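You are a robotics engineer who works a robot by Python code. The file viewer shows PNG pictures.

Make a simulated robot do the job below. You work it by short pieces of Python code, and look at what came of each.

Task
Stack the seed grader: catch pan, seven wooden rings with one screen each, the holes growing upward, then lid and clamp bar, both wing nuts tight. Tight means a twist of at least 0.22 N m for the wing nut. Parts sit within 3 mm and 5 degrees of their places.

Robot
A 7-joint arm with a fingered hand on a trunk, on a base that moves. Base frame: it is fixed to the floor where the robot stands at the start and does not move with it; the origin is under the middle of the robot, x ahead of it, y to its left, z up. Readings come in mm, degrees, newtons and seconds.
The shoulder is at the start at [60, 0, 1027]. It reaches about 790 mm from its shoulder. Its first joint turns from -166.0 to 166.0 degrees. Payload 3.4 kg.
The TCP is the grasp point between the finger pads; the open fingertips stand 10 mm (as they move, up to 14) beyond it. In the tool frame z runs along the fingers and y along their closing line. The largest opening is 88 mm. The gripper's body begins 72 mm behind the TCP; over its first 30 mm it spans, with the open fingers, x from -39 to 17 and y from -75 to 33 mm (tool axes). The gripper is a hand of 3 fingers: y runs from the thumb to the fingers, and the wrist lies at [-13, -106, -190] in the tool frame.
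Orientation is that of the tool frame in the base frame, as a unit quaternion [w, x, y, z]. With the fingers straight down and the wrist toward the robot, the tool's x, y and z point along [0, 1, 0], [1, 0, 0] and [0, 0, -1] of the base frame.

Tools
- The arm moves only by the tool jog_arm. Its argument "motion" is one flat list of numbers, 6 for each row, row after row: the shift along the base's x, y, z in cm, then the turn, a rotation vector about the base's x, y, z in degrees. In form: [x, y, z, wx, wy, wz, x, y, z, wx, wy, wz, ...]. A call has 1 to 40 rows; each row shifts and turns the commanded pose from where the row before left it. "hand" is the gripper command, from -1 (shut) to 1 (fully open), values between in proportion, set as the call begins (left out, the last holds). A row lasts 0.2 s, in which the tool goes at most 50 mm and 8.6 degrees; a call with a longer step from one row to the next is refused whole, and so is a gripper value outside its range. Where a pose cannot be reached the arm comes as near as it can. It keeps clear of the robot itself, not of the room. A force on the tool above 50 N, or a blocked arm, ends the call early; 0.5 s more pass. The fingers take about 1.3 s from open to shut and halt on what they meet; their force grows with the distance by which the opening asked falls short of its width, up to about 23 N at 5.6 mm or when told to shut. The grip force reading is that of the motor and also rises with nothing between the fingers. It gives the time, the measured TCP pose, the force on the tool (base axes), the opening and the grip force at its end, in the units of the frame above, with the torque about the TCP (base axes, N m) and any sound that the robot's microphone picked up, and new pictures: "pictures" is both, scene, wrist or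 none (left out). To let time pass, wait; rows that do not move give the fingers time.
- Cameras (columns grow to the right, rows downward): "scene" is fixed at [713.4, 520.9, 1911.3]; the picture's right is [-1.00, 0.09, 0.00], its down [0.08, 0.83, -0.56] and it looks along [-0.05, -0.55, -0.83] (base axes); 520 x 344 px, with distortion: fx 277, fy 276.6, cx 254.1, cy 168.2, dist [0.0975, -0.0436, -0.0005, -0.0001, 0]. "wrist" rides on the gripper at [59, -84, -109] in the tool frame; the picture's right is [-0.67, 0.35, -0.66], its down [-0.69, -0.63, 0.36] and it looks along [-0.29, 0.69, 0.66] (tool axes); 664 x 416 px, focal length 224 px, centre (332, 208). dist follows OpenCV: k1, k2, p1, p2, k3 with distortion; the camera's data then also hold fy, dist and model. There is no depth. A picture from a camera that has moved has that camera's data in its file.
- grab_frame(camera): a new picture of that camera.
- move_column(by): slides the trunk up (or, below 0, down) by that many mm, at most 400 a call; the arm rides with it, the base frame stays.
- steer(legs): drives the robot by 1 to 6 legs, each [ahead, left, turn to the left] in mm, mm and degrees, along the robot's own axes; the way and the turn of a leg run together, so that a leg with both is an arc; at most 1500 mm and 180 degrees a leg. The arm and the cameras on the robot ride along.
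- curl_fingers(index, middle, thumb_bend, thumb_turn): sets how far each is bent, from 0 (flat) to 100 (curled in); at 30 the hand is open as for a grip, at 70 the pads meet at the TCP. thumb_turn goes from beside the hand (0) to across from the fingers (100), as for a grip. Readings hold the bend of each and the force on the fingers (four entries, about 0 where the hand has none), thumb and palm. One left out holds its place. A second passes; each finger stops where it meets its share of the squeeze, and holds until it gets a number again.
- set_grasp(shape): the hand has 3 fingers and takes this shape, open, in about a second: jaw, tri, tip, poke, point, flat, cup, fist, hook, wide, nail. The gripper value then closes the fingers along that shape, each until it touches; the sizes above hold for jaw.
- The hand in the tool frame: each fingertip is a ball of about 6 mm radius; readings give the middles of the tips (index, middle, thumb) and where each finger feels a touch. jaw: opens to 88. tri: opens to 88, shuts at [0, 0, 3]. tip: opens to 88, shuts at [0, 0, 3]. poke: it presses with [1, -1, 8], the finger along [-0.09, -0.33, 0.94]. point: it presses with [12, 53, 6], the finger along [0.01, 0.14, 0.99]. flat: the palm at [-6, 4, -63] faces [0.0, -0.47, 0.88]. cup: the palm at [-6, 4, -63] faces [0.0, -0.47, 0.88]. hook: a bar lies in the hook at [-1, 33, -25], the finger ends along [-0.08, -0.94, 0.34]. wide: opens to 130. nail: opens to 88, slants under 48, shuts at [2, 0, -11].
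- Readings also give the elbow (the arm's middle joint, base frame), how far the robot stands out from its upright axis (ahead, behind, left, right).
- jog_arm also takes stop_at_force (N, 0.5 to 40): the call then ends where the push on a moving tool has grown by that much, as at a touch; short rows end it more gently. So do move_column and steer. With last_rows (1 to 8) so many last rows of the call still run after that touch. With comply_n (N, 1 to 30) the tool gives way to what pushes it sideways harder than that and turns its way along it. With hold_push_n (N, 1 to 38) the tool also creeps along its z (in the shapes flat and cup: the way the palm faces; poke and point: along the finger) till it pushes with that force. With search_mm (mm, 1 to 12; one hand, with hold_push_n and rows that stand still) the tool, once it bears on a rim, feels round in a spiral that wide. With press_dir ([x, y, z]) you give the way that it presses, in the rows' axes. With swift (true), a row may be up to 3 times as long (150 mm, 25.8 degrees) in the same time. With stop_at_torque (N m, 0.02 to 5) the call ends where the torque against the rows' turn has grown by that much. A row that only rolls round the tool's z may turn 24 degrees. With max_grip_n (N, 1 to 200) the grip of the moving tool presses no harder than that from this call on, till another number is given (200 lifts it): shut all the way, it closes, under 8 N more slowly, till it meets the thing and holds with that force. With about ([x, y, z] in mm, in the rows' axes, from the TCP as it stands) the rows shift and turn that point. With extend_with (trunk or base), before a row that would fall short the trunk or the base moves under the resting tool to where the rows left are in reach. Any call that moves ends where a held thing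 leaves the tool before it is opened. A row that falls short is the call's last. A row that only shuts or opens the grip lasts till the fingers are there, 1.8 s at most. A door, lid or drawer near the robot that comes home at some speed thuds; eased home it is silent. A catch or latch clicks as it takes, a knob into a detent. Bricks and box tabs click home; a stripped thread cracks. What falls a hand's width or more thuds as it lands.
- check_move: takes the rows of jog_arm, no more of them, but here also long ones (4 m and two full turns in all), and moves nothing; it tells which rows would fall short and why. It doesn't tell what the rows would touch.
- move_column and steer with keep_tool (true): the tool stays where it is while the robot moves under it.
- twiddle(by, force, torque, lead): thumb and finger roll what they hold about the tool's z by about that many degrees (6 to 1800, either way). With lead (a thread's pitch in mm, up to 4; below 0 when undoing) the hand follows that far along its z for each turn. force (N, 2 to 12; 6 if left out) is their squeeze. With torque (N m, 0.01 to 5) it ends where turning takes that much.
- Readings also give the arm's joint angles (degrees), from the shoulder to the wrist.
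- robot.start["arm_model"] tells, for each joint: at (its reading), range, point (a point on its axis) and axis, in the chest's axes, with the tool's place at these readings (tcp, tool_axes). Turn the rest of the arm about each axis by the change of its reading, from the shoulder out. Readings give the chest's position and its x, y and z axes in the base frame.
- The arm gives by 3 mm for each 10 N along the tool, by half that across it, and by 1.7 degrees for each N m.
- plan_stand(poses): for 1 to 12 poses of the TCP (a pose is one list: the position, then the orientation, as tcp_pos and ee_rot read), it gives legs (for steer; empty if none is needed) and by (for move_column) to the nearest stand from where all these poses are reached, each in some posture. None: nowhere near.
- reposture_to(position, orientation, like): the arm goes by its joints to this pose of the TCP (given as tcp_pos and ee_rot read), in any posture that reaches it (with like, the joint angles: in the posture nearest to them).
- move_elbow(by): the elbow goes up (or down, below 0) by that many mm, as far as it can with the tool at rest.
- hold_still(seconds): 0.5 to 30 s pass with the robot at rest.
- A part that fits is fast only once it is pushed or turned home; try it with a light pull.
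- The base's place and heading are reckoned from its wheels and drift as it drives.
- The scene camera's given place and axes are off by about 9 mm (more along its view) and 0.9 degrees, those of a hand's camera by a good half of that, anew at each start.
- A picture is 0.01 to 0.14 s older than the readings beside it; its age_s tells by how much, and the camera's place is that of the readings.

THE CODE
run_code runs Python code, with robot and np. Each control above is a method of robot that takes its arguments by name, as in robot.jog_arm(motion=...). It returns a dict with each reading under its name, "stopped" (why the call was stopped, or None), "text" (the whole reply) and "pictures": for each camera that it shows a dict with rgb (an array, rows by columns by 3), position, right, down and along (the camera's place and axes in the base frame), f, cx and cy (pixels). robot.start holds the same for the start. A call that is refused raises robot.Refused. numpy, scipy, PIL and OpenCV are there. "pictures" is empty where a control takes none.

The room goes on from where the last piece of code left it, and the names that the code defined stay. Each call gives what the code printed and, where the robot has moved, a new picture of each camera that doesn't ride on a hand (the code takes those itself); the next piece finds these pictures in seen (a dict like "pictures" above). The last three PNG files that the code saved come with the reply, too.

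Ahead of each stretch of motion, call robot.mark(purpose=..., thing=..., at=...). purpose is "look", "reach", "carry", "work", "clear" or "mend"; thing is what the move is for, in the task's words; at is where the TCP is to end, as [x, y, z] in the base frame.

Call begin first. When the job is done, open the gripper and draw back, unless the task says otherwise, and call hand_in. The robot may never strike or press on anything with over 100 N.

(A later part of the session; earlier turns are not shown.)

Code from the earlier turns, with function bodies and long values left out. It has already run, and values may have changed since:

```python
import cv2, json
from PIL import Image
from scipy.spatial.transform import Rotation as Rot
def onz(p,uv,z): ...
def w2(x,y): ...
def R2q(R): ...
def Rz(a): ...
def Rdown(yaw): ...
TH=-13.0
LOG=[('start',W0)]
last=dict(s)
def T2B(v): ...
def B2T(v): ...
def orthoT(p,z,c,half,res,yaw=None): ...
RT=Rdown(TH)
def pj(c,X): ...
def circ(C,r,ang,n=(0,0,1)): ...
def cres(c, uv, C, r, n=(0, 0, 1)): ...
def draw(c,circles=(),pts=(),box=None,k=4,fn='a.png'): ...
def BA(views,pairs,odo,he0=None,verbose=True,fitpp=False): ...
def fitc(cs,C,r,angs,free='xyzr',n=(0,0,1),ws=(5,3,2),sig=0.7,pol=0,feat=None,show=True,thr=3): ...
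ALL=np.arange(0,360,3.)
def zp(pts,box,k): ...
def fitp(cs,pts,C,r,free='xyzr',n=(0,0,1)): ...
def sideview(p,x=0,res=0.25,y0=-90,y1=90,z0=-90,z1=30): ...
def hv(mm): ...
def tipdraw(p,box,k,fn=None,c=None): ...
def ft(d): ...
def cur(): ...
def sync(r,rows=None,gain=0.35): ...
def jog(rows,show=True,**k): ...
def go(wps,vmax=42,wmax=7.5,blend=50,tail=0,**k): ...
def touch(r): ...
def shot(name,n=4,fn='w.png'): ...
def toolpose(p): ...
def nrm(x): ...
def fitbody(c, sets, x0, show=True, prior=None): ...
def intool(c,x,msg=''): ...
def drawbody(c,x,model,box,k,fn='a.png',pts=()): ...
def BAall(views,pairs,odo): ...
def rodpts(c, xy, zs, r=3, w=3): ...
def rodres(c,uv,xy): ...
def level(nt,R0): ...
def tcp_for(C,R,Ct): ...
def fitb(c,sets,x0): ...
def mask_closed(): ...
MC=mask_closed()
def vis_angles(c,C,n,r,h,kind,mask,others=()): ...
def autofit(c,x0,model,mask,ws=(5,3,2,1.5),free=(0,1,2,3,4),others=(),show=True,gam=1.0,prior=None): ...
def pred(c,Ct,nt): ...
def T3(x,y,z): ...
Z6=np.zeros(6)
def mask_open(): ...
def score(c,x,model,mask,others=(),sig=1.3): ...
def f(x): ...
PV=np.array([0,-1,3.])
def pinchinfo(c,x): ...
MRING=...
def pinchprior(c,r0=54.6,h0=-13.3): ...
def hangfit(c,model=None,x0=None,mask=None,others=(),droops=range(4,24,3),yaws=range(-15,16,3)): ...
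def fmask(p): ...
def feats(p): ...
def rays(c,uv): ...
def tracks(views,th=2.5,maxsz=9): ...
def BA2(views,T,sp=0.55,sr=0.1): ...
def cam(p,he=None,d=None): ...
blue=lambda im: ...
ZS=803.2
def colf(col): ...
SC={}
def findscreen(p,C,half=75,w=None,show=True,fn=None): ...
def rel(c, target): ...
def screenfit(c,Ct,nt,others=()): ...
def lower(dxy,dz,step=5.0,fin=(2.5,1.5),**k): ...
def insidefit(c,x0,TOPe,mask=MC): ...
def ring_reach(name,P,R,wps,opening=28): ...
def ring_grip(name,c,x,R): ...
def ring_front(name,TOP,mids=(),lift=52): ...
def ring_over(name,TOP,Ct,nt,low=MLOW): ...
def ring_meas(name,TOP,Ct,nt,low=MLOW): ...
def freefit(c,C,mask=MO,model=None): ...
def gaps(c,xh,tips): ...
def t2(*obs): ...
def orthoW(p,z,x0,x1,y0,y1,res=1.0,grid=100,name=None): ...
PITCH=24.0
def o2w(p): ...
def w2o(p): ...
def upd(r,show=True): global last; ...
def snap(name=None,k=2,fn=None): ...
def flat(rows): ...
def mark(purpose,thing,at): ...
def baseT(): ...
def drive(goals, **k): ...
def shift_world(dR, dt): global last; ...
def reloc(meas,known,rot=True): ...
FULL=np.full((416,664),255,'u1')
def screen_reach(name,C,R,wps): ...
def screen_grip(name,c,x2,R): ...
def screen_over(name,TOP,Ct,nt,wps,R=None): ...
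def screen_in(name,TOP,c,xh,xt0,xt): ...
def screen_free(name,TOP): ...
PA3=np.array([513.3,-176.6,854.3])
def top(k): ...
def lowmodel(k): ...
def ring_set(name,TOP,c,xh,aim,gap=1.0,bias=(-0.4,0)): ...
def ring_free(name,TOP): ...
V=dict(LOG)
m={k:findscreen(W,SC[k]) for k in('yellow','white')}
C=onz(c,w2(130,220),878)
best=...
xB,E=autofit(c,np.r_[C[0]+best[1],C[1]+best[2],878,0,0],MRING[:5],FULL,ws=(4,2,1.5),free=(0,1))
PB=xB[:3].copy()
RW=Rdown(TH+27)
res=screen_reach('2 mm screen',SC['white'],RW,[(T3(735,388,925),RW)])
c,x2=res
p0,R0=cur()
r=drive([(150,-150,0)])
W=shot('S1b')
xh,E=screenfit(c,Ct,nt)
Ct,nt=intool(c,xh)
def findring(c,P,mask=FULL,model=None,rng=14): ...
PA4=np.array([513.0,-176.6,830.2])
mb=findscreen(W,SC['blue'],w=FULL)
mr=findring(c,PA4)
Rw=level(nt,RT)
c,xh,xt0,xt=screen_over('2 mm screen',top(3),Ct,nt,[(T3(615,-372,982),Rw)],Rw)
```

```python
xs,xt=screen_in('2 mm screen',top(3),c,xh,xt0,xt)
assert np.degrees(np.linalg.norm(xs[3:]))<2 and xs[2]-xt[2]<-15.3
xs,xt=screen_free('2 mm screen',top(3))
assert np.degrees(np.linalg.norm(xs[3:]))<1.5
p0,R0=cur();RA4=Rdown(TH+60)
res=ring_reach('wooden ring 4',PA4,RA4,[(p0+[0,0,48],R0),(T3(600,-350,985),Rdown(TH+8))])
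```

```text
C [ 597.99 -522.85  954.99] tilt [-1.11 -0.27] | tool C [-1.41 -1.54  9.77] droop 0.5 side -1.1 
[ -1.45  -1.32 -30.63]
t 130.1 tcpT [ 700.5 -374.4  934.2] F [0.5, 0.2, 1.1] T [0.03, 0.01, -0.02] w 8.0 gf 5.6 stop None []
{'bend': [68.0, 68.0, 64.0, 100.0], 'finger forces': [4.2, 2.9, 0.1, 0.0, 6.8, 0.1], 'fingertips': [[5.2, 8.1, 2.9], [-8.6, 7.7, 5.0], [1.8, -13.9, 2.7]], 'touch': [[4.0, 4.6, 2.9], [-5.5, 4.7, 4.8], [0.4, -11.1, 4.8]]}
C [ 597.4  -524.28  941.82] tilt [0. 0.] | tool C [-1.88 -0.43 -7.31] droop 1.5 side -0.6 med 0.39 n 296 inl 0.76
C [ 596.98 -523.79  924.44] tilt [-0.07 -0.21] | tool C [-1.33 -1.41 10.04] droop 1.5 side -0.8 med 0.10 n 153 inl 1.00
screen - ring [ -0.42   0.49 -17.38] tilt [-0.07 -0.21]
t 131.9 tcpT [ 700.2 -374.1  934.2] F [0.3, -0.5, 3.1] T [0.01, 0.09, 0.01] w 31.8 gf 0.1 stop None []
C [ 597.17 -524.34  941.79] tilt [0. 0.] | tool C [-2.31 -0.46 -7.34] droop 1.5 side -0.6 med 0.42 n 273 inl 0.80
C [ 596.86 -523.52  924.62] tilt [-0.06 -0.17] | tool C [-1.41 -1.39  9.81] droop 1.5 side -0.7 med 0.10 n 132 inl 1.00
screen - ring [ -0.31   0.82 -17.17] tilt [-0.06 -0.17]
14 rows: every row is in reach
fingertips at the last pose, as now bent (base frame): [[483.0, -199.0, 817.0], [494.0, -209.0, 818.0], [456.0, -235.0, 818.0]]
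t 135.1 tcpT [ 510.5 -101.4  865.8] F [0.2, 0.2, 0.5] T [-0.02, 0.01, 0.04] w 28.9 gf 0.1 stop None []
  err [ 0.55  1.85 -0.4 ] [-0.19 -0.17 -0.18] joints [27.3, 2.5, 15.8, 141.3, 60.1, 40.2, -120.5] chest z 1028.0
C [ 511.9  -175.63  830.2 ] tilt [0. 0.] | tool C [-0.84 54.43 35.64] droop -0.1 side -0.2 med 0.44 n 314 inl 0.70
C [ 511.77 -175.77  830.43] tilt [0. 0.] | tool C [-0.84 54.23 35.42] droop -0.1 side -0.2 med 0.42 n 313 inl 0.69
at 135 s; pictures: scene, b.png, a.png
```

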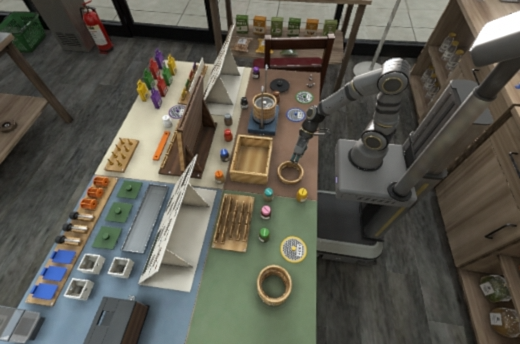

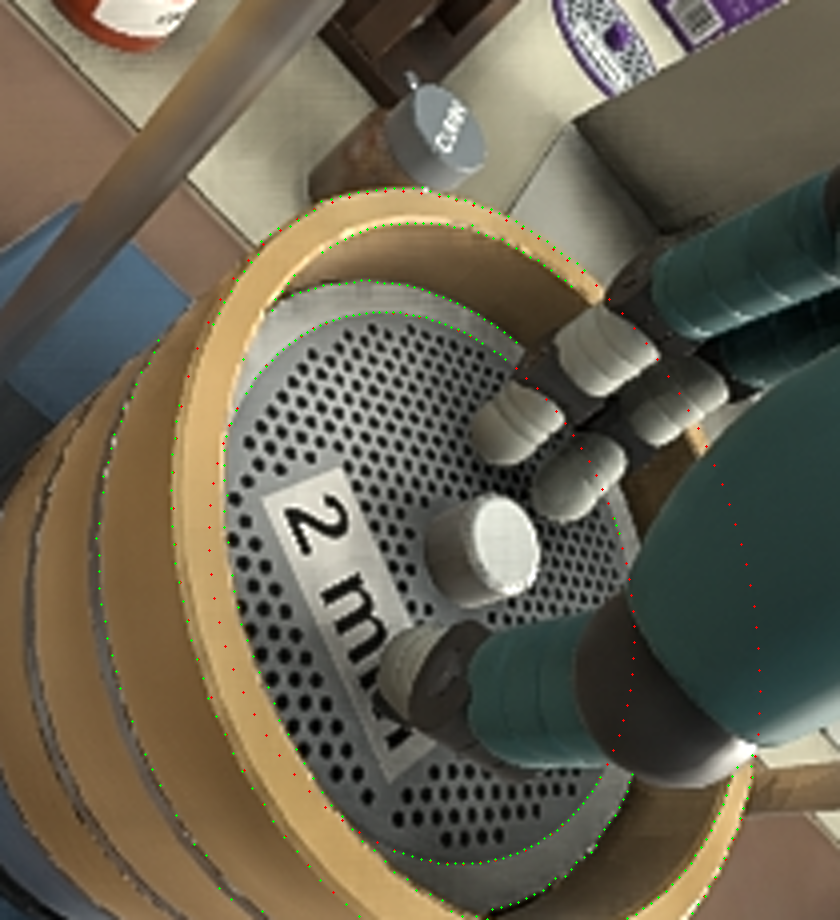

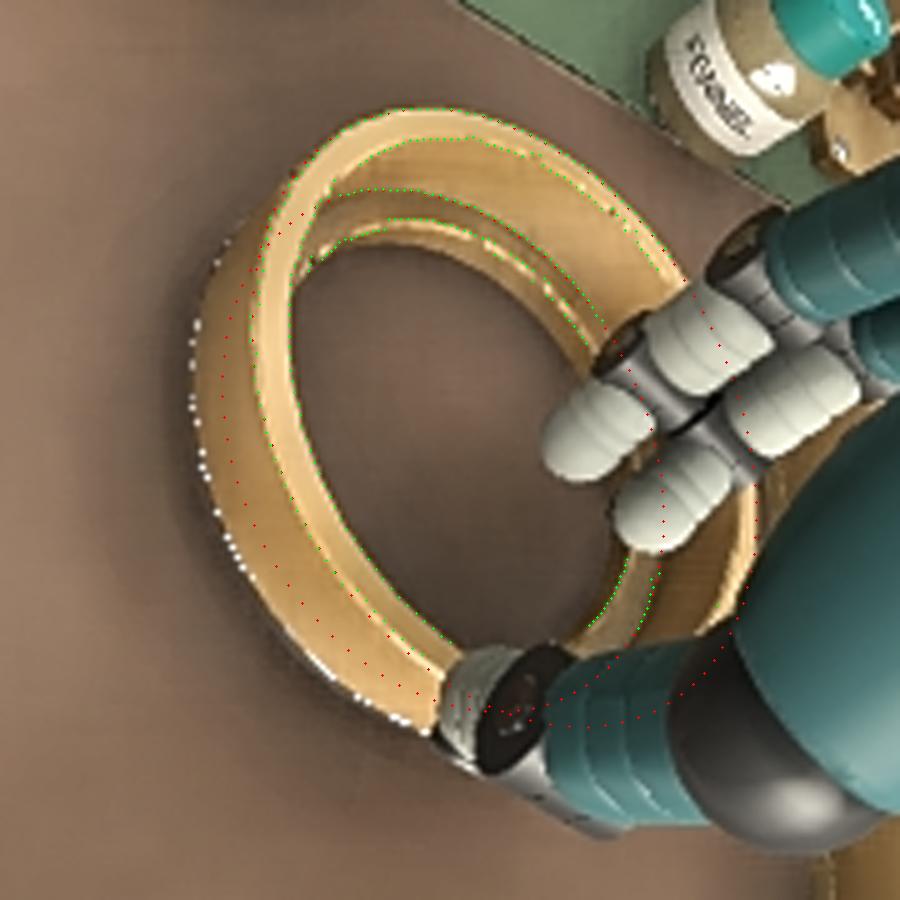

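```python
AX=np.array([597.2,-524.0])
def ring_grip(name,c,x,R,N=9):
    g=rel(c,x[:3]+R@[2,-55,0]+[0,0,-9])
    go([(g,R)],vmax=20)
    r=jog([Z6,Z6],hand=-1,max_grip_n=N);touch(r)
    return r
c,x=res
r=ring_grip('wooden ring 4',c,x,RA4)
assert r['finger forces'][4]>3
Ct,nt=ring_front('wooden ring 4',top(3),lift=70)
assert abs(Ct[0])<18 and abs(np.degrees(np.arctan2(nt[1],-nt[2]))-13)<12
c,xh,xt0,xt=ring_over('wooden ring 4',top(3),Ct,nt,lowmodel(3))
```

```text
t 136.3 tcpT [ 508.8 -103.1  820.9] F [-0.4, -0.4, 0.0] T [0.01, -0.02, -0.01] w 28.9 gf 0.0 stop None []
  err [-0.35 -0.17 -0.65] [-0.26 -0.02 -0.18] joints [27.8, 12.4, 16.3, 141.9, 69.3, 33.9, -134.2] chest z 1028.0
t 138.2 tcpT [ 508.8 -103.1  821.1] F [-0.3, -0.3, 0.2] T [0.03, 0.01, -0.02] w 1.0 gf 9.0 stop None []
{'bend': [70.0, 71.0, 66.0, 100.0], 'finger forces': [7.4, 1.3, 0.0, 0.1, 8.7, 0.0], 'fingertips': [[5.2, 2.2, 2.0], [-9.1, 5.2, 3.0], [-0.2, -10.6, 1.6]], 'touch': [[5.1, -1.5, 2.2], [-10.5, 0.5, 2.8], [-0.1, -6.8, 2.2]]}
t 141.5 tcpT [ 563.7 -377.6 1004.8] F [-0.2, -0.2, 0.7] T [-0.02, 0.03, -0.02] w 0.3 gf 9.0 stop None []
  err [-1.38 -1.08 -0.2 ] [-0.2  -0.3   0.25] joints [43.1, 2.0, -2.0, 111.4, 37.6, 45.0, -67.4] chest z 1028.0
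{'bend': [69.0, 70.0, 66.0, 100.0], 'finger forces': [7.7, 1.8, 0.0, 0.1, 9.0, 0.0], 'fingertips': [[3.7, 2.0, 2.8], [-9.1, 5.2, 3.0], [-0.1, -9.6, 2.2]], 'touch': [[3.8, -1.3, 1.4], [-9.6, 1.2, 2.1], [0.0, -6.4, 3.4]]}
scores [47.0, 46.8, 42.1, 40.6] pinch [ 54.7  -13.04]
C [ 519.25 -503.11 1004.66] tilt [10.17 -2.  ] | tool C [ 3.43 55.06  0.21] droop 10.6 side 0.3 
t 143.3 tcpT [ 644.9 -379.2  967.3] F [0.0, -0.9, -0.5] T [0.05, 0.02, -0.02] w 0.2 gf 9.1 stop None []
  err [-0.58  0.62 -0.79] [-0.07 -0.01  0.19] joints [41.5, 14.5, 1.6, 107.6, 59.8, 33.3, -85.2] chest z 1028.0
{'bend': [69.0, 70.0, 67.0, 100.0], 'finger forces': [6.9, 2.1, 0.0, 0.0, 8.6, 0.0], 'fingertips': [[3.8, 3.2, 4.2], [-9.1, 5.2, 3.0], [-0.1, -9.6, 2.2]], 'touch': [[3.7, 0.0, 1.5], [-10.3, 0.2, 2.1], [-0.4, -5.3, 2.8]]}
scores [57.5] pinch [54.49 -9.9 ]
scores [57.5, 57.5, 57.1, 46.8] pinch [54.49 -9.91]
C [ 596.9  -524.88  974.78] tilt [-0.46 -0.78] | tool C [ 2.2  54.34  2.97] droop 10.3 side -0.6 
C [ 599.94 -525.67  942.  ] tilt [0. 0.] | tool C [ 1.96 51.41 35.76] droop 10.6 side 0.3 med 0.28 n 209 inl 0.89
C [ 599.37 -525.4   943.05] tilt [0. 0.] | tool C [ 2.11 51.   34.62] droop 10.6 side 0.3 med 0.27 n 208 inl 0.91
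spigot [ 597.11 -524.52  948.78] target [ 599.94 -525.67  942.  ] [ 599.37 -525.4   943.05]
at 143 s; pictures: scene, b.png, a.png
```

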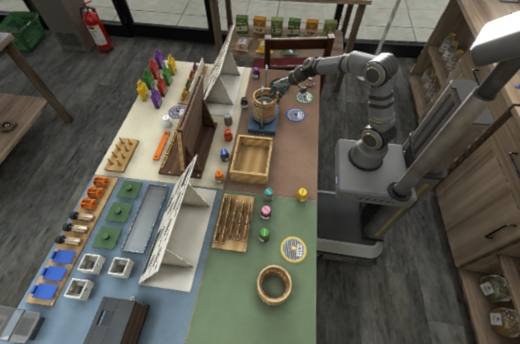

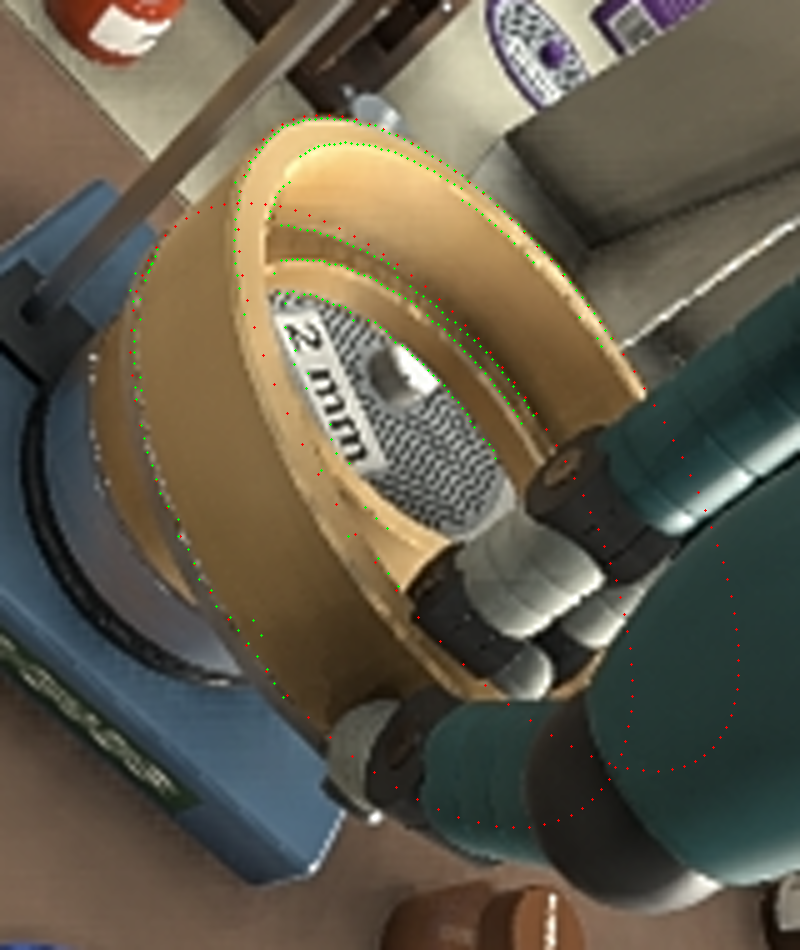

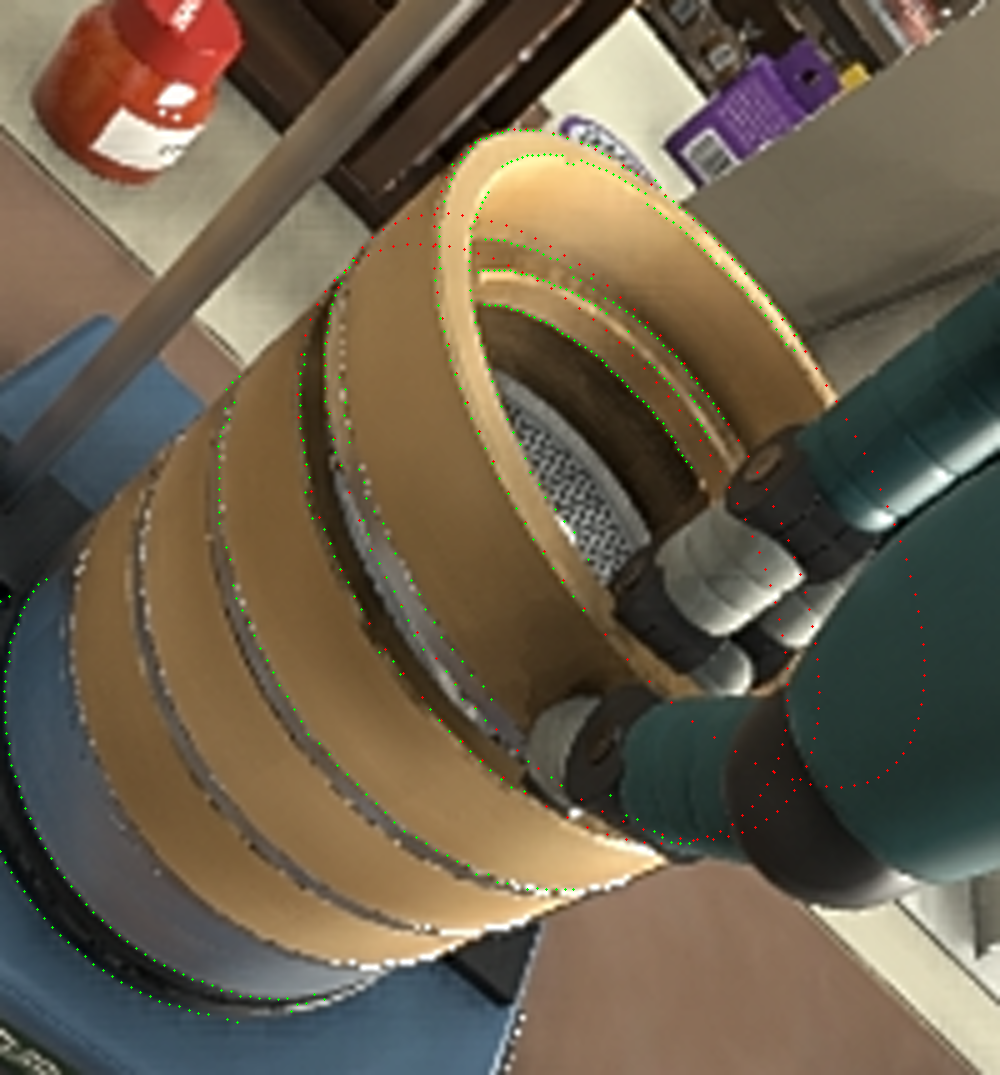

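```python
def setPV():
    global PV
    t=np.array(last['fingertips']);f=0.65*t[0]+0.35*t[1];m=0.5*(f+t[2]);PV=0.7*np.array([0,m[1],m[2]])+0.3*np.array([0,-1,3.]);return PV
print(setPV())
xh_a,E=autofit(c,xh,MRING,MC,ws=(2,1.5,1.2));print(pinchinfo(c,xh_a))
xh,E=autofit(c,xh,MRING,MC,ws=(2,1.5,1.2),prior=pinchprior(c,54.8,-11));print(pinchinfo(c,xh))
oth=[(xh[:3],nrm(xh),60,-26,0)]
for mdl in [(57.8,0,'all'),(58,-21.2,'out'),(58,-45.2,'out'),(58,-69.2,'out'),(58,-95,'out')]:
    print(mdl,end=' ');autofit(c,np.r_[top(3)+[2,-1,0],0,0],[mdl],MC,ws=(2,1.5),free=(0,1),others=oth)
print(LOG[-1][1]['est'][0],LOG[-1][1]['tcp'],c['tcp'])
n=nrm(xh);cc=dict(c);cc['rgb']=((c['rgb']/255.)**.7*255).astype('u1')
draw(cc,[(xh[:3]-23.3*n,58,n),(top(3),58)],(),(255,140,375,300),9,'a.png');
```

```text
[ 0.   -2.29  2.99]
C [ 594.23 -524.42  976.11] tilt [-0.46 -1.04] | tool C [ 2.06 51.93  1.16] droop 10.4 side -0.9 med 0.31 n 333 inl 0.80
(np.float64(53.06201399495688), np.float64(-11.517400555604196))
C [ 595.89 -524.72  975.28] tilt [-0.47 -0.91] | tool C [ 2.13 53.44  2.29] droop 10.3 side -0.8 med 0.29 n 377 inl 0.82
(np.float64(54.74994510477661), np.float64(-10.653915925487803))
(57.8, 0, 'all') C [ 599.71 -526.43  942.  ] tilt [0. 0.] | tool C [ 1.17 51.36 35.75] droop 10.6 side 0.3 med 0.10 n 30 inl 0.83
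(58, -21.2, 'out') C [ 599.75 -526.34  942.  ] tilt [0. 0.] | tool C [ 1.27 51.37 35.75] droop 10.6 side 0.3 med 0.31 n 55 inl 0.87
(58, -45.2, 'out') C [ 598.29 -526.45  942.  ] tilt [0. 0.] | tool C [ 0.84 50.   35.49] droop 10.6 side 0.3 med 0.48 n 52 inl 0.62
(58, -69.2, 'out') C [ 599.97 -525.65  942.  ] tilt [0. 0.] | tool C [ 1.99 51.44 35.77] droop 10.6 side 0.3 med 0.26 n 59 inl 0.86
(58, -95, 'out') C [ 599.84 -525.57  942.  ] tilt [0. 0.] | tool C [ 2.04 51.3  35.74] droop 10.6 side 0.3 med 0.12 n 61 inl 0.93
[ 543.46 -514.92  967.82] [ 543.08 -514.51  967.3 ] [ 543.8  -515.02  967.71]
at 143 s; pictures: a.png
```

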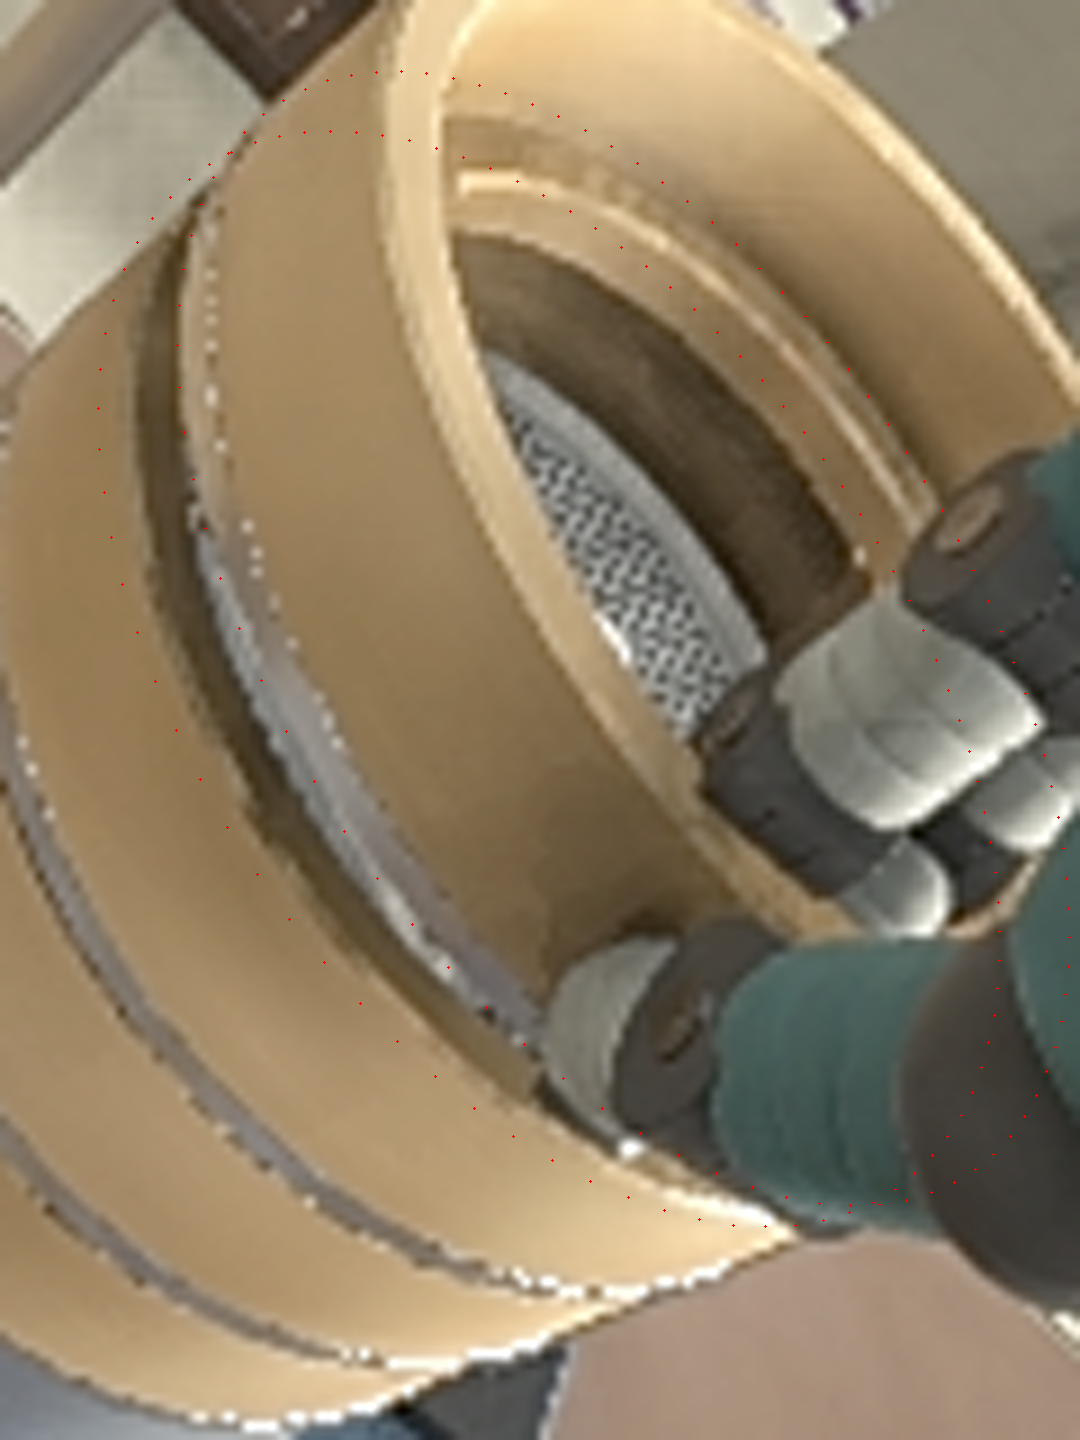

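```python
def hangfit(c,model=None,x0=None,mask=None,others=(),droops=range(4,24,3),yaws=range(-15,16,3)):
    model=MRING if model is None else model
    mask=MC if mask is None else mask;best=[];setPV()
    if x0 is None:
      for dr in droops:
        for yw in yaws:
          for sd_,hh in((-4,-12.5),(0,-13.3),(0,-10.5),(4,-12.5)):
            Q=Rot.from_euler('yxz',[sd_,dr,yw],degrees=True).as_matrix()
            xx=pred(c,Q@np.array([0,54.7,hh])+PV,Q@[0,0,-1.]);best.append((score(c,xx,model,mask,others),xx))
      best.sort(key=lambda b:-b[0])
    else: best=[(0,x0)]
    out=[]
    def prior(x):
        r_,h=pinchinfo(c,x);return np.array([(r_-54.7)/0.6]*12+[(h+12)/4]*12)*0.5
    for b in best[:5]:
        x,E=autofit(c,b[1],model,mask,ws=(3,2,1.5,1.2),others=others,show=False,prior=prior);out.append((score(c,x,model,mask,others,0.6),x,E))
    out.sort(key=lambda b:-b[0]);x,E=out[0][1:];print('scores',[round(float(o[0]),1) for o in out],'pinch',np.array(pinchinfo(c,x)));return x,E
c,xh=ring_set('wooden ring 4',top(3),c,xh,[599.6,-525.7],bias=(-0.3,0))
```

```text
C [ 595.89 -524.72  975.28] tilt [-0.47 -0.91] | tool C [ 2.13 53.44  2.29] droop 10.3 side -0.8 
shift [ 3.42 -0.57] 8.27855179159235
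t 144.5 tcpT [ 649.9 -380.   960.4] F [0.4, -0.7, 0.0] T [-0.02, 0.0, 0.0] w 0.3 gf 9.2 stop None []
{'bend': [69.0, 70.0, 67.0, 100.0], 'finger forces': [6.5, 2.1, 0.0, 0.0, 8.2, 0.1], 'fingertips': [[3.8, 3.2, 4.2], [-9.1, 5.2, 3.0], [-0.1, -9.6, 2.2]], 'touch': [[3.6, 0.0, 2.1], [-9.8, 0.8, 1.8], [0.5, -6.2, 2.9]]}
scores [60.7, 60.6, 60.5, 59.1, 53.5] pinch [ 54.84 -10.98]
C [ 598.85 -525.95  969.26] tilt [-1.75  0.9 ] | tool C [ 2.12 53.54  0.47] droop 8.7 side 0.7 
spigot - axis (table frame) [ 0.39 -0.96  1.27] gaps far,left,near,right [5.2, 2.8, 1.3, 3.8]
at 145 s; pictures: scene, a.png
```

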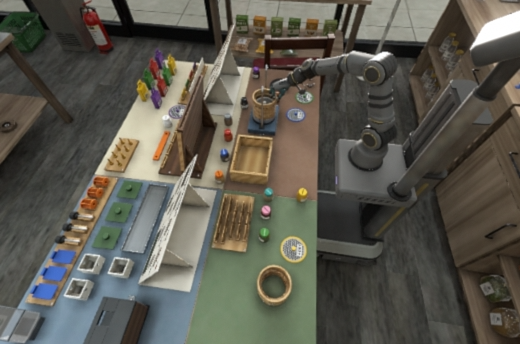

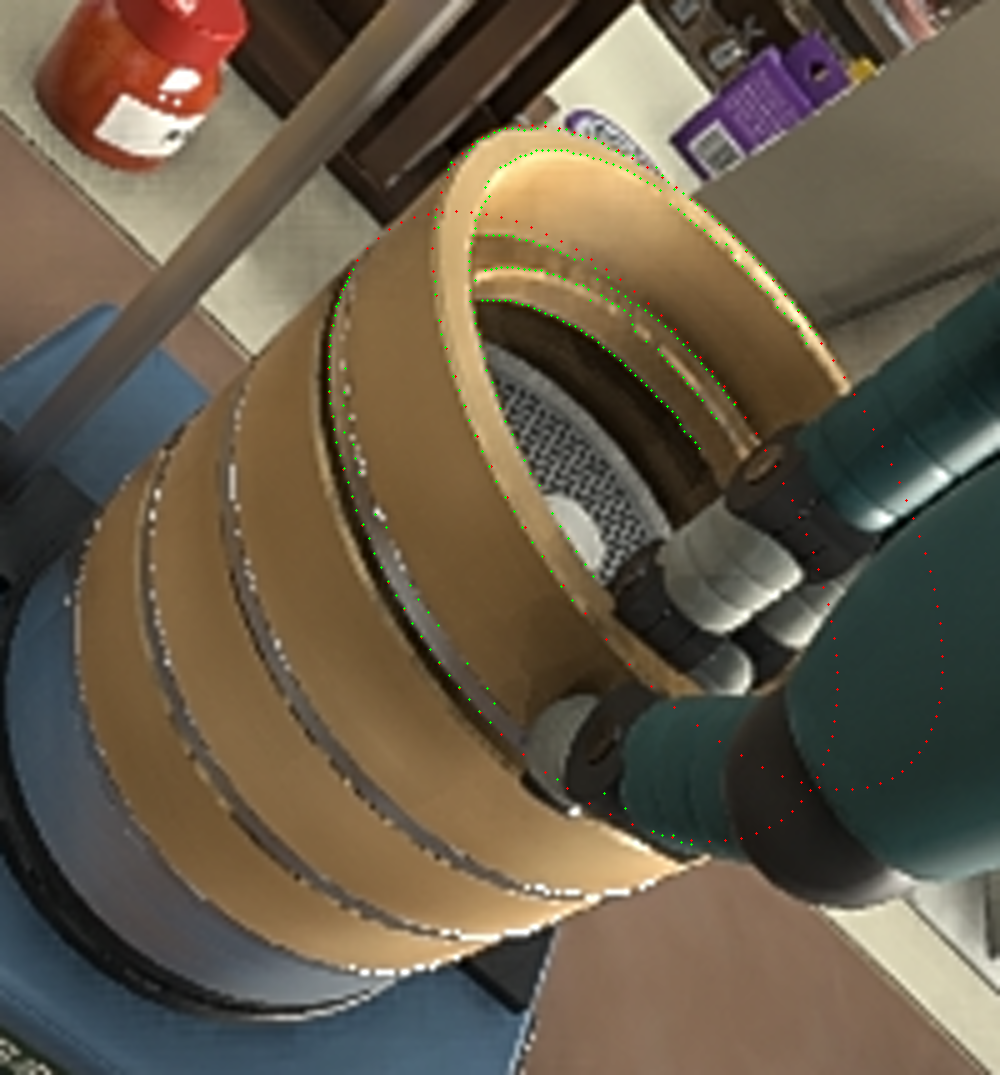

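```python
def ring_state(name,TOP):
    W=shot(name+'_set',fn=None);c=cam(W)
    xh,E=hangfit(c,droops=range(-4,22,2));intool(c,xh);n=nrm(xh)
    xt,E2=autofit(c,np.r_[TOP,0,0],lowmodel(round((TOP[2]-870)/PITCH))[2:],MC,ws=(3,2,1.5),free=(0,1),show=False)
    gp=[round(float((xh[:3]-24*n+58*(lambda d:(d-n*(d@n)))(Rz(TH+a)@[1,0,0.]))[2]-TOP[2]),1) for a in(0,90,180,270)]
    print('spigot - axis (table frame)',B2T(xh[:3]-26*n-xt[:3]),'gaps far,left,near,right',gp)
    drawbody(c,xh,[m[:2] for m in MRING[:1]+MRING[6:7]],(210,105,410,320),5,'a.png',E);return c,xh,gp
r=jog([np.r_[T2B([-0.12,0.04]),0,0,0,0],np.r_[T2B([-0.11,0.04]),0,0,0,0],Z6]);touch(r)
c,xh,gp=ring_state('wooden ring 4',top(3))
```

```text
t 145.3 tcpT [ 646.2 -379.1  959.1] F [0.4, -0.6, -0.7] T [0.01, 0.0, 0.0] w 0.3 gf 8.5 stop None []
{'bend': [69.0, 70.0, 67.0, 100.0], 'finger forces': [6.9, 2.3, 0.0, 0.1, 8.0, 0.0], 'fingertips': [[3.8, 3.2, 4.2], [-9.5, 5.8, 3.1], [-0.1, -9.6, 2.2]], 'touch': [[3.7, -0.1, 1.8], [-10.5, 0.9, 1.4], [-0.1, -5.4, 2.9]]}
scores [59.7, 59.0, 58.9, 58.9, 58.9] pinch [ 54.77 -10.91]
C [ 596.66 -525.12  967.3 ] tilt [-0.88 -0.74] | tool C [ 1.61 53.59  1.74] droop 10.0 side -0.7 
spigot - axis (table frame) [-2.06 -0.94 -0.69] gaps far,left,near,right [2.0, 2.2, 0.6, 0.4]
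at 145 s; pictures: scene, a.png
```

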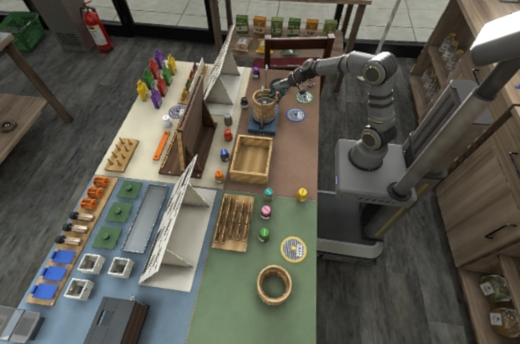

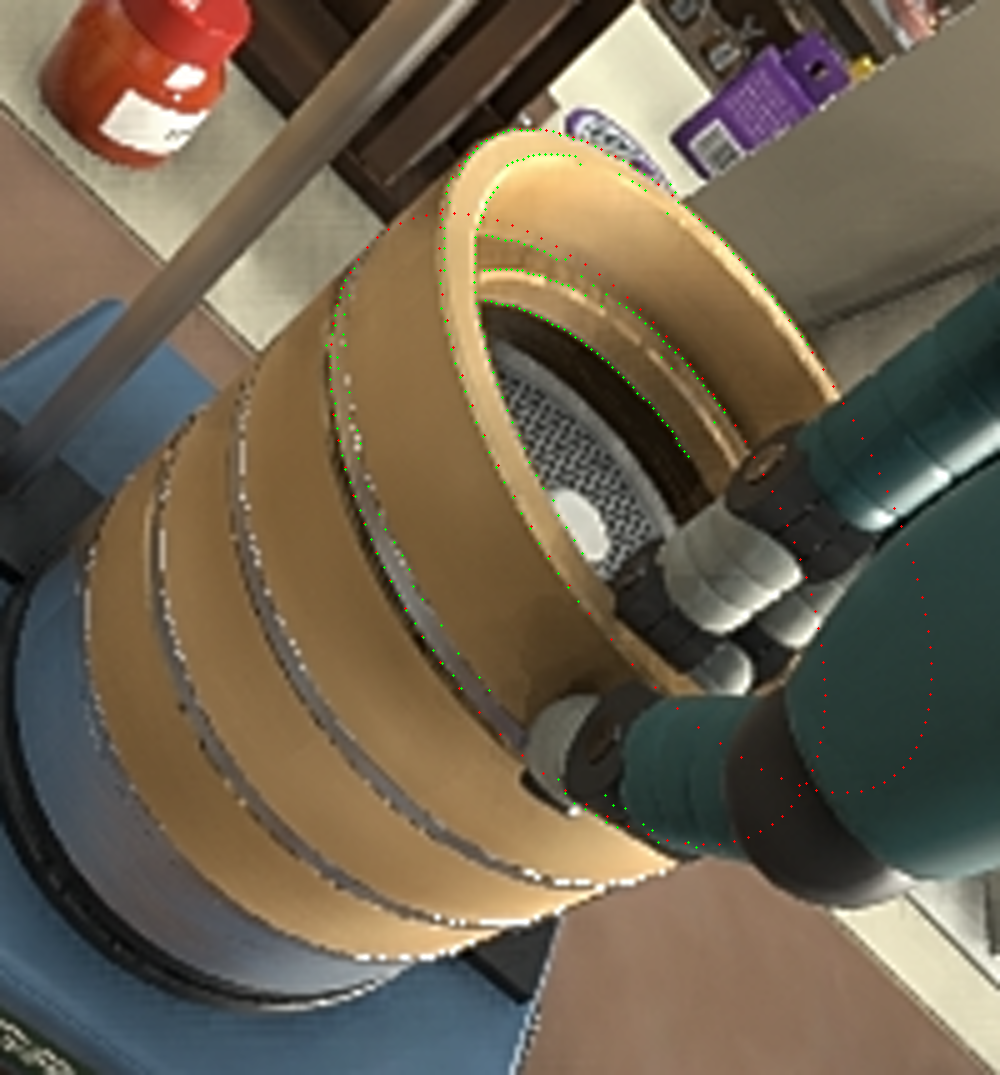

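```python
c,xh=ring_free('wooden ring 4',top(3))
ims=[];good=[]
for nm,p in LOG:
    cc=cam(p);u=pj(cc,circ(SC['purple'],50,ALL))
    if not(u[:,1].min()>3 and u[:,0].min()>3 and u[:,1].max()<200 and u[:,0].max()<430): continue
    im=orthoT(cc,ZS,SC['purple'],64,0.64);ims.append(cv2.putText(im.copy(),nm[-16:],(2,10),0,0.35,(255,0,0),1));good.append(nm)
while len(ims)%7: ims.append(np.zeros_like(ims[0]))
Image.fromarray(np.vstack([np.hstack(ims[i:i+7]) for i in range(0,len(ims),7)])).save('b.png')
```

```text
t 146.7 tcpT [ 645.9 -379.   959.2] F [0.0, -0.3, -0.3] T [0.02, -0.01, 0.04] w 27.5 gf 0.1 stop None []
[57.6, 57.6, 57.5, 57.5]
C [ 597.15 -524.33  965.45] tilt [-0.55 -0.52] | tool C [ 2.45 53.82  3.63] droop 10.3 side -0.4 
upper - axis [-2.44 -0.75 23.45] tilt [-0.55 -0.52]
at 147 s; pictures: scene, a.png, b.png
```

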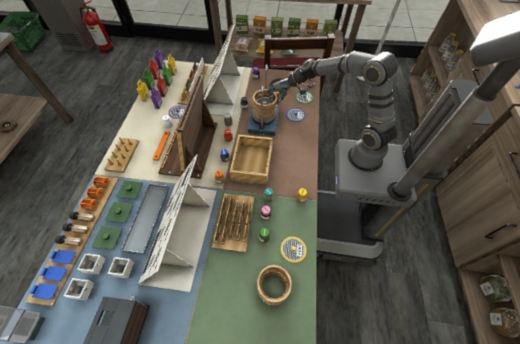

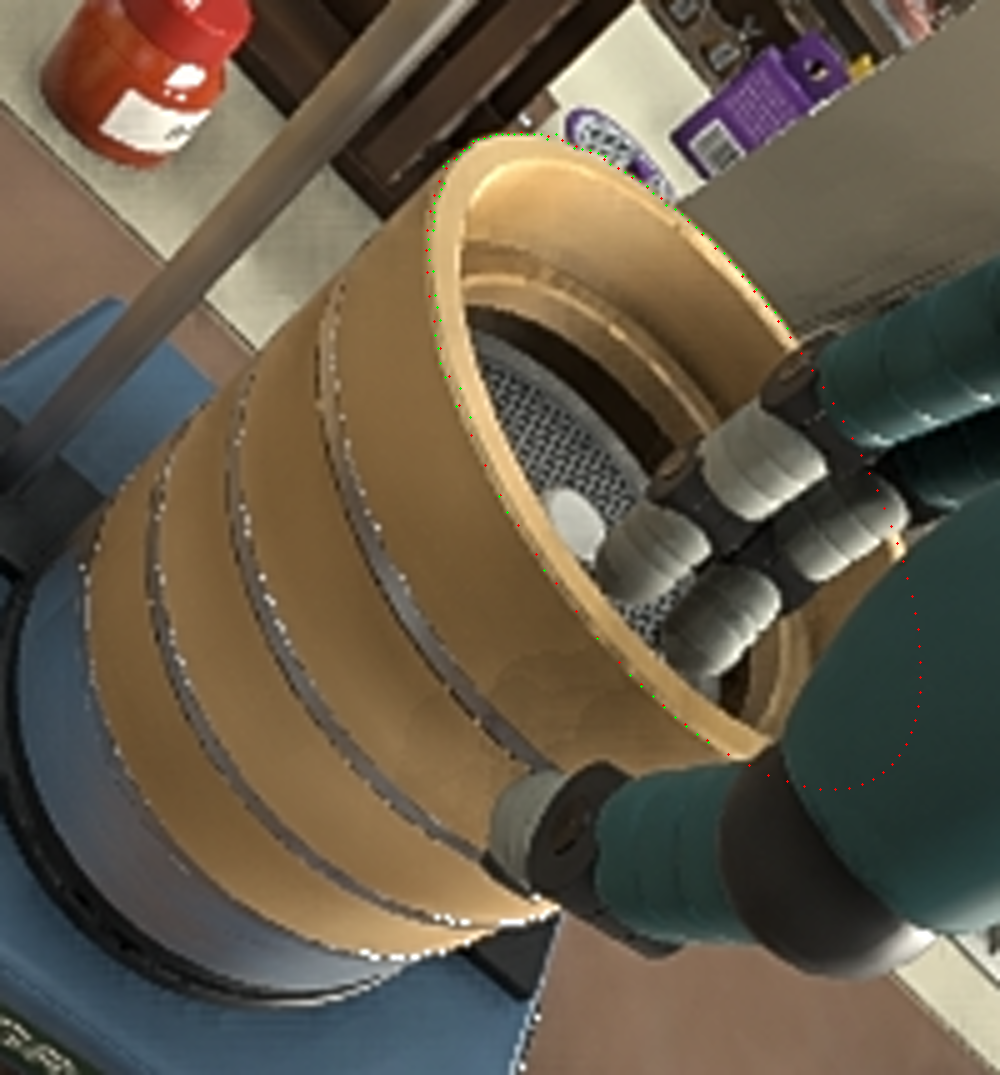

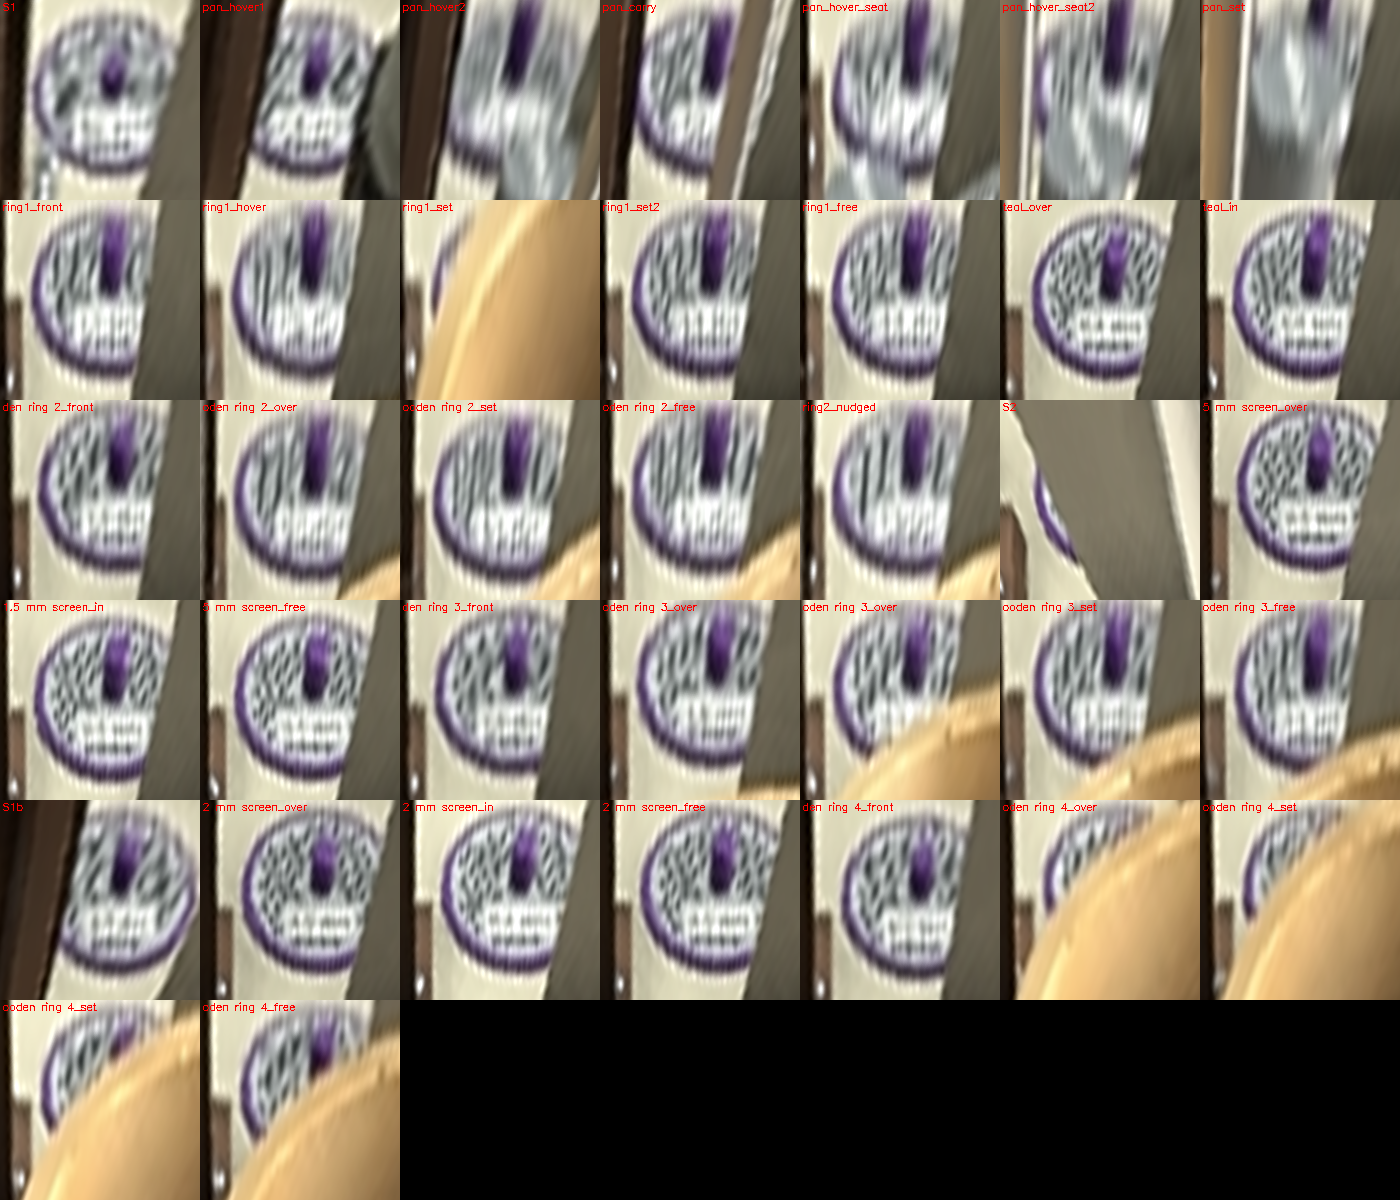

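```python
import scipy.sparse as sp_, scipy.sparse.linalg as spl
V=dict(LOG)
names=[n for n in V if ('screen_over' in n or 'screen_in' in n or 'screen_free' in n or n in('teal_over','teal_in'))]
def superres(names,C0,half=54,res=1.0,lam=0.25):
    n=int(2*half/res);rows=[];cols=[];vals=[];b=[];k=0
    for nm in names:
        c=cam(V[nm]);x=np.r_[findscreen(V[nm],C0,w=FULL,show=False),0,0]
        x,_=autofit(c,x,[(44,0,'all'),(50,0,'far')],FULL,ws=(1.2,1.0),free=(0,1),show=False);C=x[:3]
        u=pj(c,circ(C,52,ALL));g=c['rgb'].astype(float).mean(2)
        uu,vv=np.meshgrid(np.arange(int(u[:,0].min()),int(u[:,0].max())+1),np.arange(max(0,int(u[:,1].min())),int(u[:,1].max())+1));uu=uu.ravel();vv=vv.ravel()
        P_=lambda du,dv:(lambda v:(c['position']+v*((ZS-c['position'][2])/v[:,2])[:,None]-C)@Rz(TH))(rays(c,np.c_[uu+du,vv+dv].astype(float)))
        q=P_(0,0);ok=np.hypot(q[:,0],q[:,1])<49;uu=uu[ok];vv=vv[ok];val=g[vv,uu];val=val/np.percentile(val,92)
        offs=[(a,b_) for a in np.linspace(-.5,.5,7) for b_ in np.linspace(-.5,.5,7)]
        for du,dv in offs:
            q=P_(du,dv);i=np.clip(((half-q[:,0])/res).astype(int),0,n-1);j=np.clip(((half-q[:,1])/res).astype(int),0,n-1)
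            rows.append(k+np.arange(len(uu)));cols.append(i*n+j);vals.append(np.full(len(uu),1/len(offs)))
        b.append(val);k+=len(uu)
    A=sp_.coo_matrix((np.concatenate(vals),(np.concatenate(rows),np.concatenate(cols))),shape=(k,n*n)).tocsr();b=np.concatenate(b)
    D=sp_.diags([1,-1],[0,1],shape=(n-1,n));I=sp_.eye(n);L=sp_.vstack([sp_.kron(D,I),sp_.kron(I,D)])*lam
    x=spl.lsqr(sp_.vstack([A,L]),np.r_[b-b.mean(),np.zeros(L.shape[0])],iter_lim=300)[0]+b.mean();return x.reshape(n,n)
sr=superres(names,SC['purple'])
im=cv2.resize(np.clip(sr*220,0,255).astype('u1'),None,fx=6,fy=6,interpolation=cv2.INTER_CUBIC)
ref=[cv2.cvtColor(orthoT(cam(V['S3']),ZS,SC['yellow'],54,1/6.),cv2.COLOR_RGB2GRAY)[:648,:648]]
Image.fromarray(np.hstack([im[:648,:648]]+[cv2.resize(r_,(648,648)) for r_ in ref])).save('a.png');print(names)
```

```text
['teal_over', 'teal_in', '1.5 mm screen_over', '1.5 mm screen_in', '1.5 mm screen_free', '2 mm screen_over', '2 mm screen_in', '2 mm screen_free']
at 147 s; pictures: a.png
```

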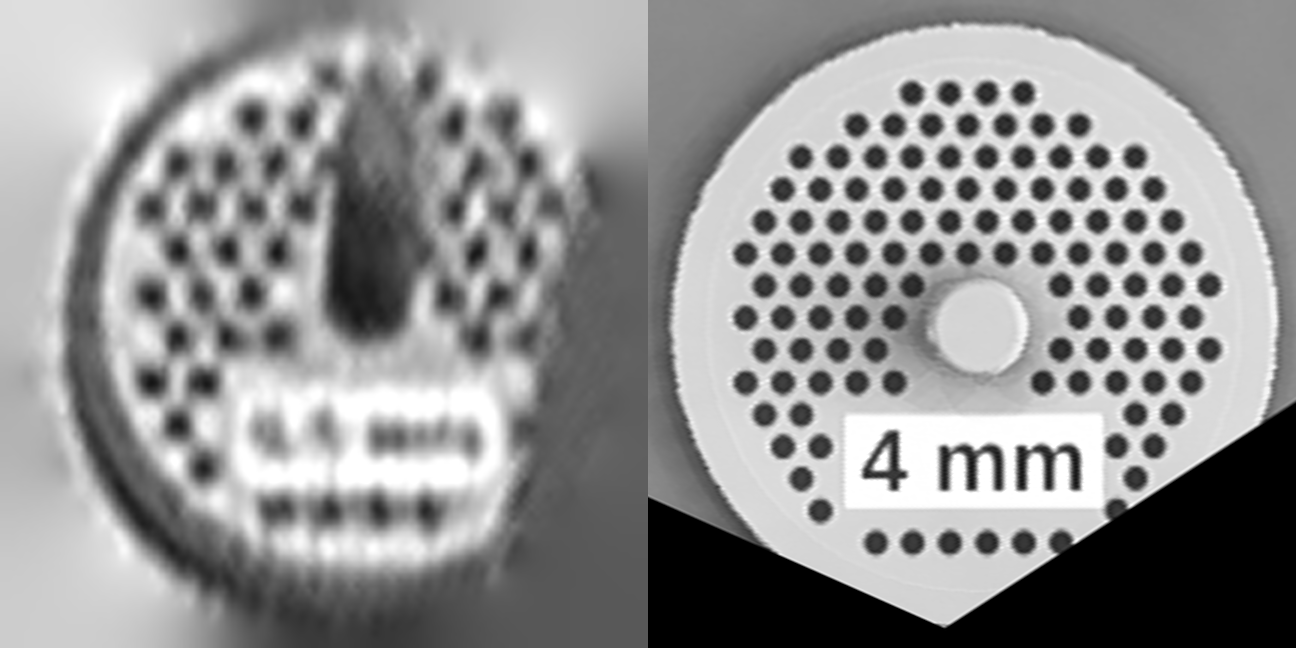

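```python
def screen_in(name,TOP,c,xh,xt0,xt):
    Ct,nt=intool(c,xh)
    d=0.5*(xt[:3]+xt0[:3])-[0,0,16.8]-xh[:3];print(d)
    r=lower(d[:2],-d[2],stop_at_force=4);touch(r)
    W=shot(name+'_in',fn=None);c=cam(W)
    xs,xt,E=insidefit(c,pred(c,Ct,nt),TOP)
    draw(c,[(xs[:3],44,nrm(xs)),(xt[:3],57.8)],E,(210,110,420,340),4,'b.png');return xs,xt
AX=np.array([597.2,-524.3])
p0,R0=cur()
res=screen_reach('3 mm screen',SC['blue'],RT,[(p0+[0,0,40],R0),(T3(560,-415,992),RT),(T3(537,-441,900),RT)])
c,x2=res
assert np.linalg.norm(x2[:2]-SC['blue'][:2])<6 and abs(x2[2]-ZS)<2.5
Ct,nt=screen_grip('3 mm screen',c,x2,RT)
p0,R0=cur()
c,xh,xt0,xt=screen_over('3 mm screen',top(4),Ct,nt,[(p0+[0,0,90],R0),(T3(585,-378,1012),RT)])
```

```text
10 rows: every row is in reach
fingertips at the last pose, as now bent (base frame): [[445.0, -553.0, 809.0], [441.0, -566.0, 810.0], [403.0, -548.0, 810.0]]
t 148.9 tcpT [ 536.6 -440.6  851.7] F [-0.6, -0.1, -1.2] T [0.01, 0.02, -0.02] w 32.2 gf 0.1 stop None []
  err [-0.01  0.97 -1.26] [ 0.32 -0.04  0.09] joints [56.2, 24.8, 1.2, 113.1, 59.6, 34.5, -103.7] chest z 1025.4
C [ 423.71 -553.62  804.33] tilt [0. 0.] | tool C [-3.03  0.79 47.85] droop -0.0 side 0.3 med 0.17 n 285 inl 0.89
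t 150.5 tcpT [ 537.5 -442.3  813.8] F [-0.2, 1.1, -0.2] T [0.02, -0.03, 0.02] w 32.2 gf 0.1 stop None []
  err [-0.86  0.37 -0.56] [ 0.32 -0.04  0.09] joints [58.2, 31.0, 3.8, 112.2, 65.3, 31.0, -111.5] chest z 1025.4
t 152.3 tcpT [ 537.3 -442.2  814.3] F [1.3, 0.0, 1.8] T [0.03, 0.01, -0.02] w 4.9 gf 6.0 stop None []
{'bend': [66.0, 67.0, 66.0, 100.0], 'finger forces': [5.1, 1.6, 0.0, 0.0, 6.5, 0.0], 'fingertips': [[5.1, 7.9, 3.2], [-10.0, 9.0, 3.7], [0.6, -13.3, 3.1]], 'touch': [[2.7, 4.1, 3.8], [-6.7, 5.2, 2.0], [-0.8, -9.5, 3.0]]}
C [ 422.81 -554.34  803.38] tilt [ 0.23 -0.34] | tool C [-2.43 -1.49 10.95] droop 0.3 side -0.0 med 0.18 n 252 inl 0.86
Traceback (most recent call last):
  File "code75", line 14, in <module>
    Ct,nt=screen_grip('3 mm screen',c,x2,RT)
          ~~~~~~~~~~~^^^^^^^^^^^^^^^^^^^^^^^
  File "code57", line 27, in screen_grip
    assert min(r['finger forces'][k] for k in(0,1,4))>0.8 and 5<r['grip_width']<14
           ^^^^^^^^^^^^^^^^^^^^^^^^^^^^^^^^^^^^^^^^^^^^^^^^^^^^^^^^^^^^^^^^^^^^^^^
AssertionError
at 152 s; pictures: scene, a.png, b.png
```

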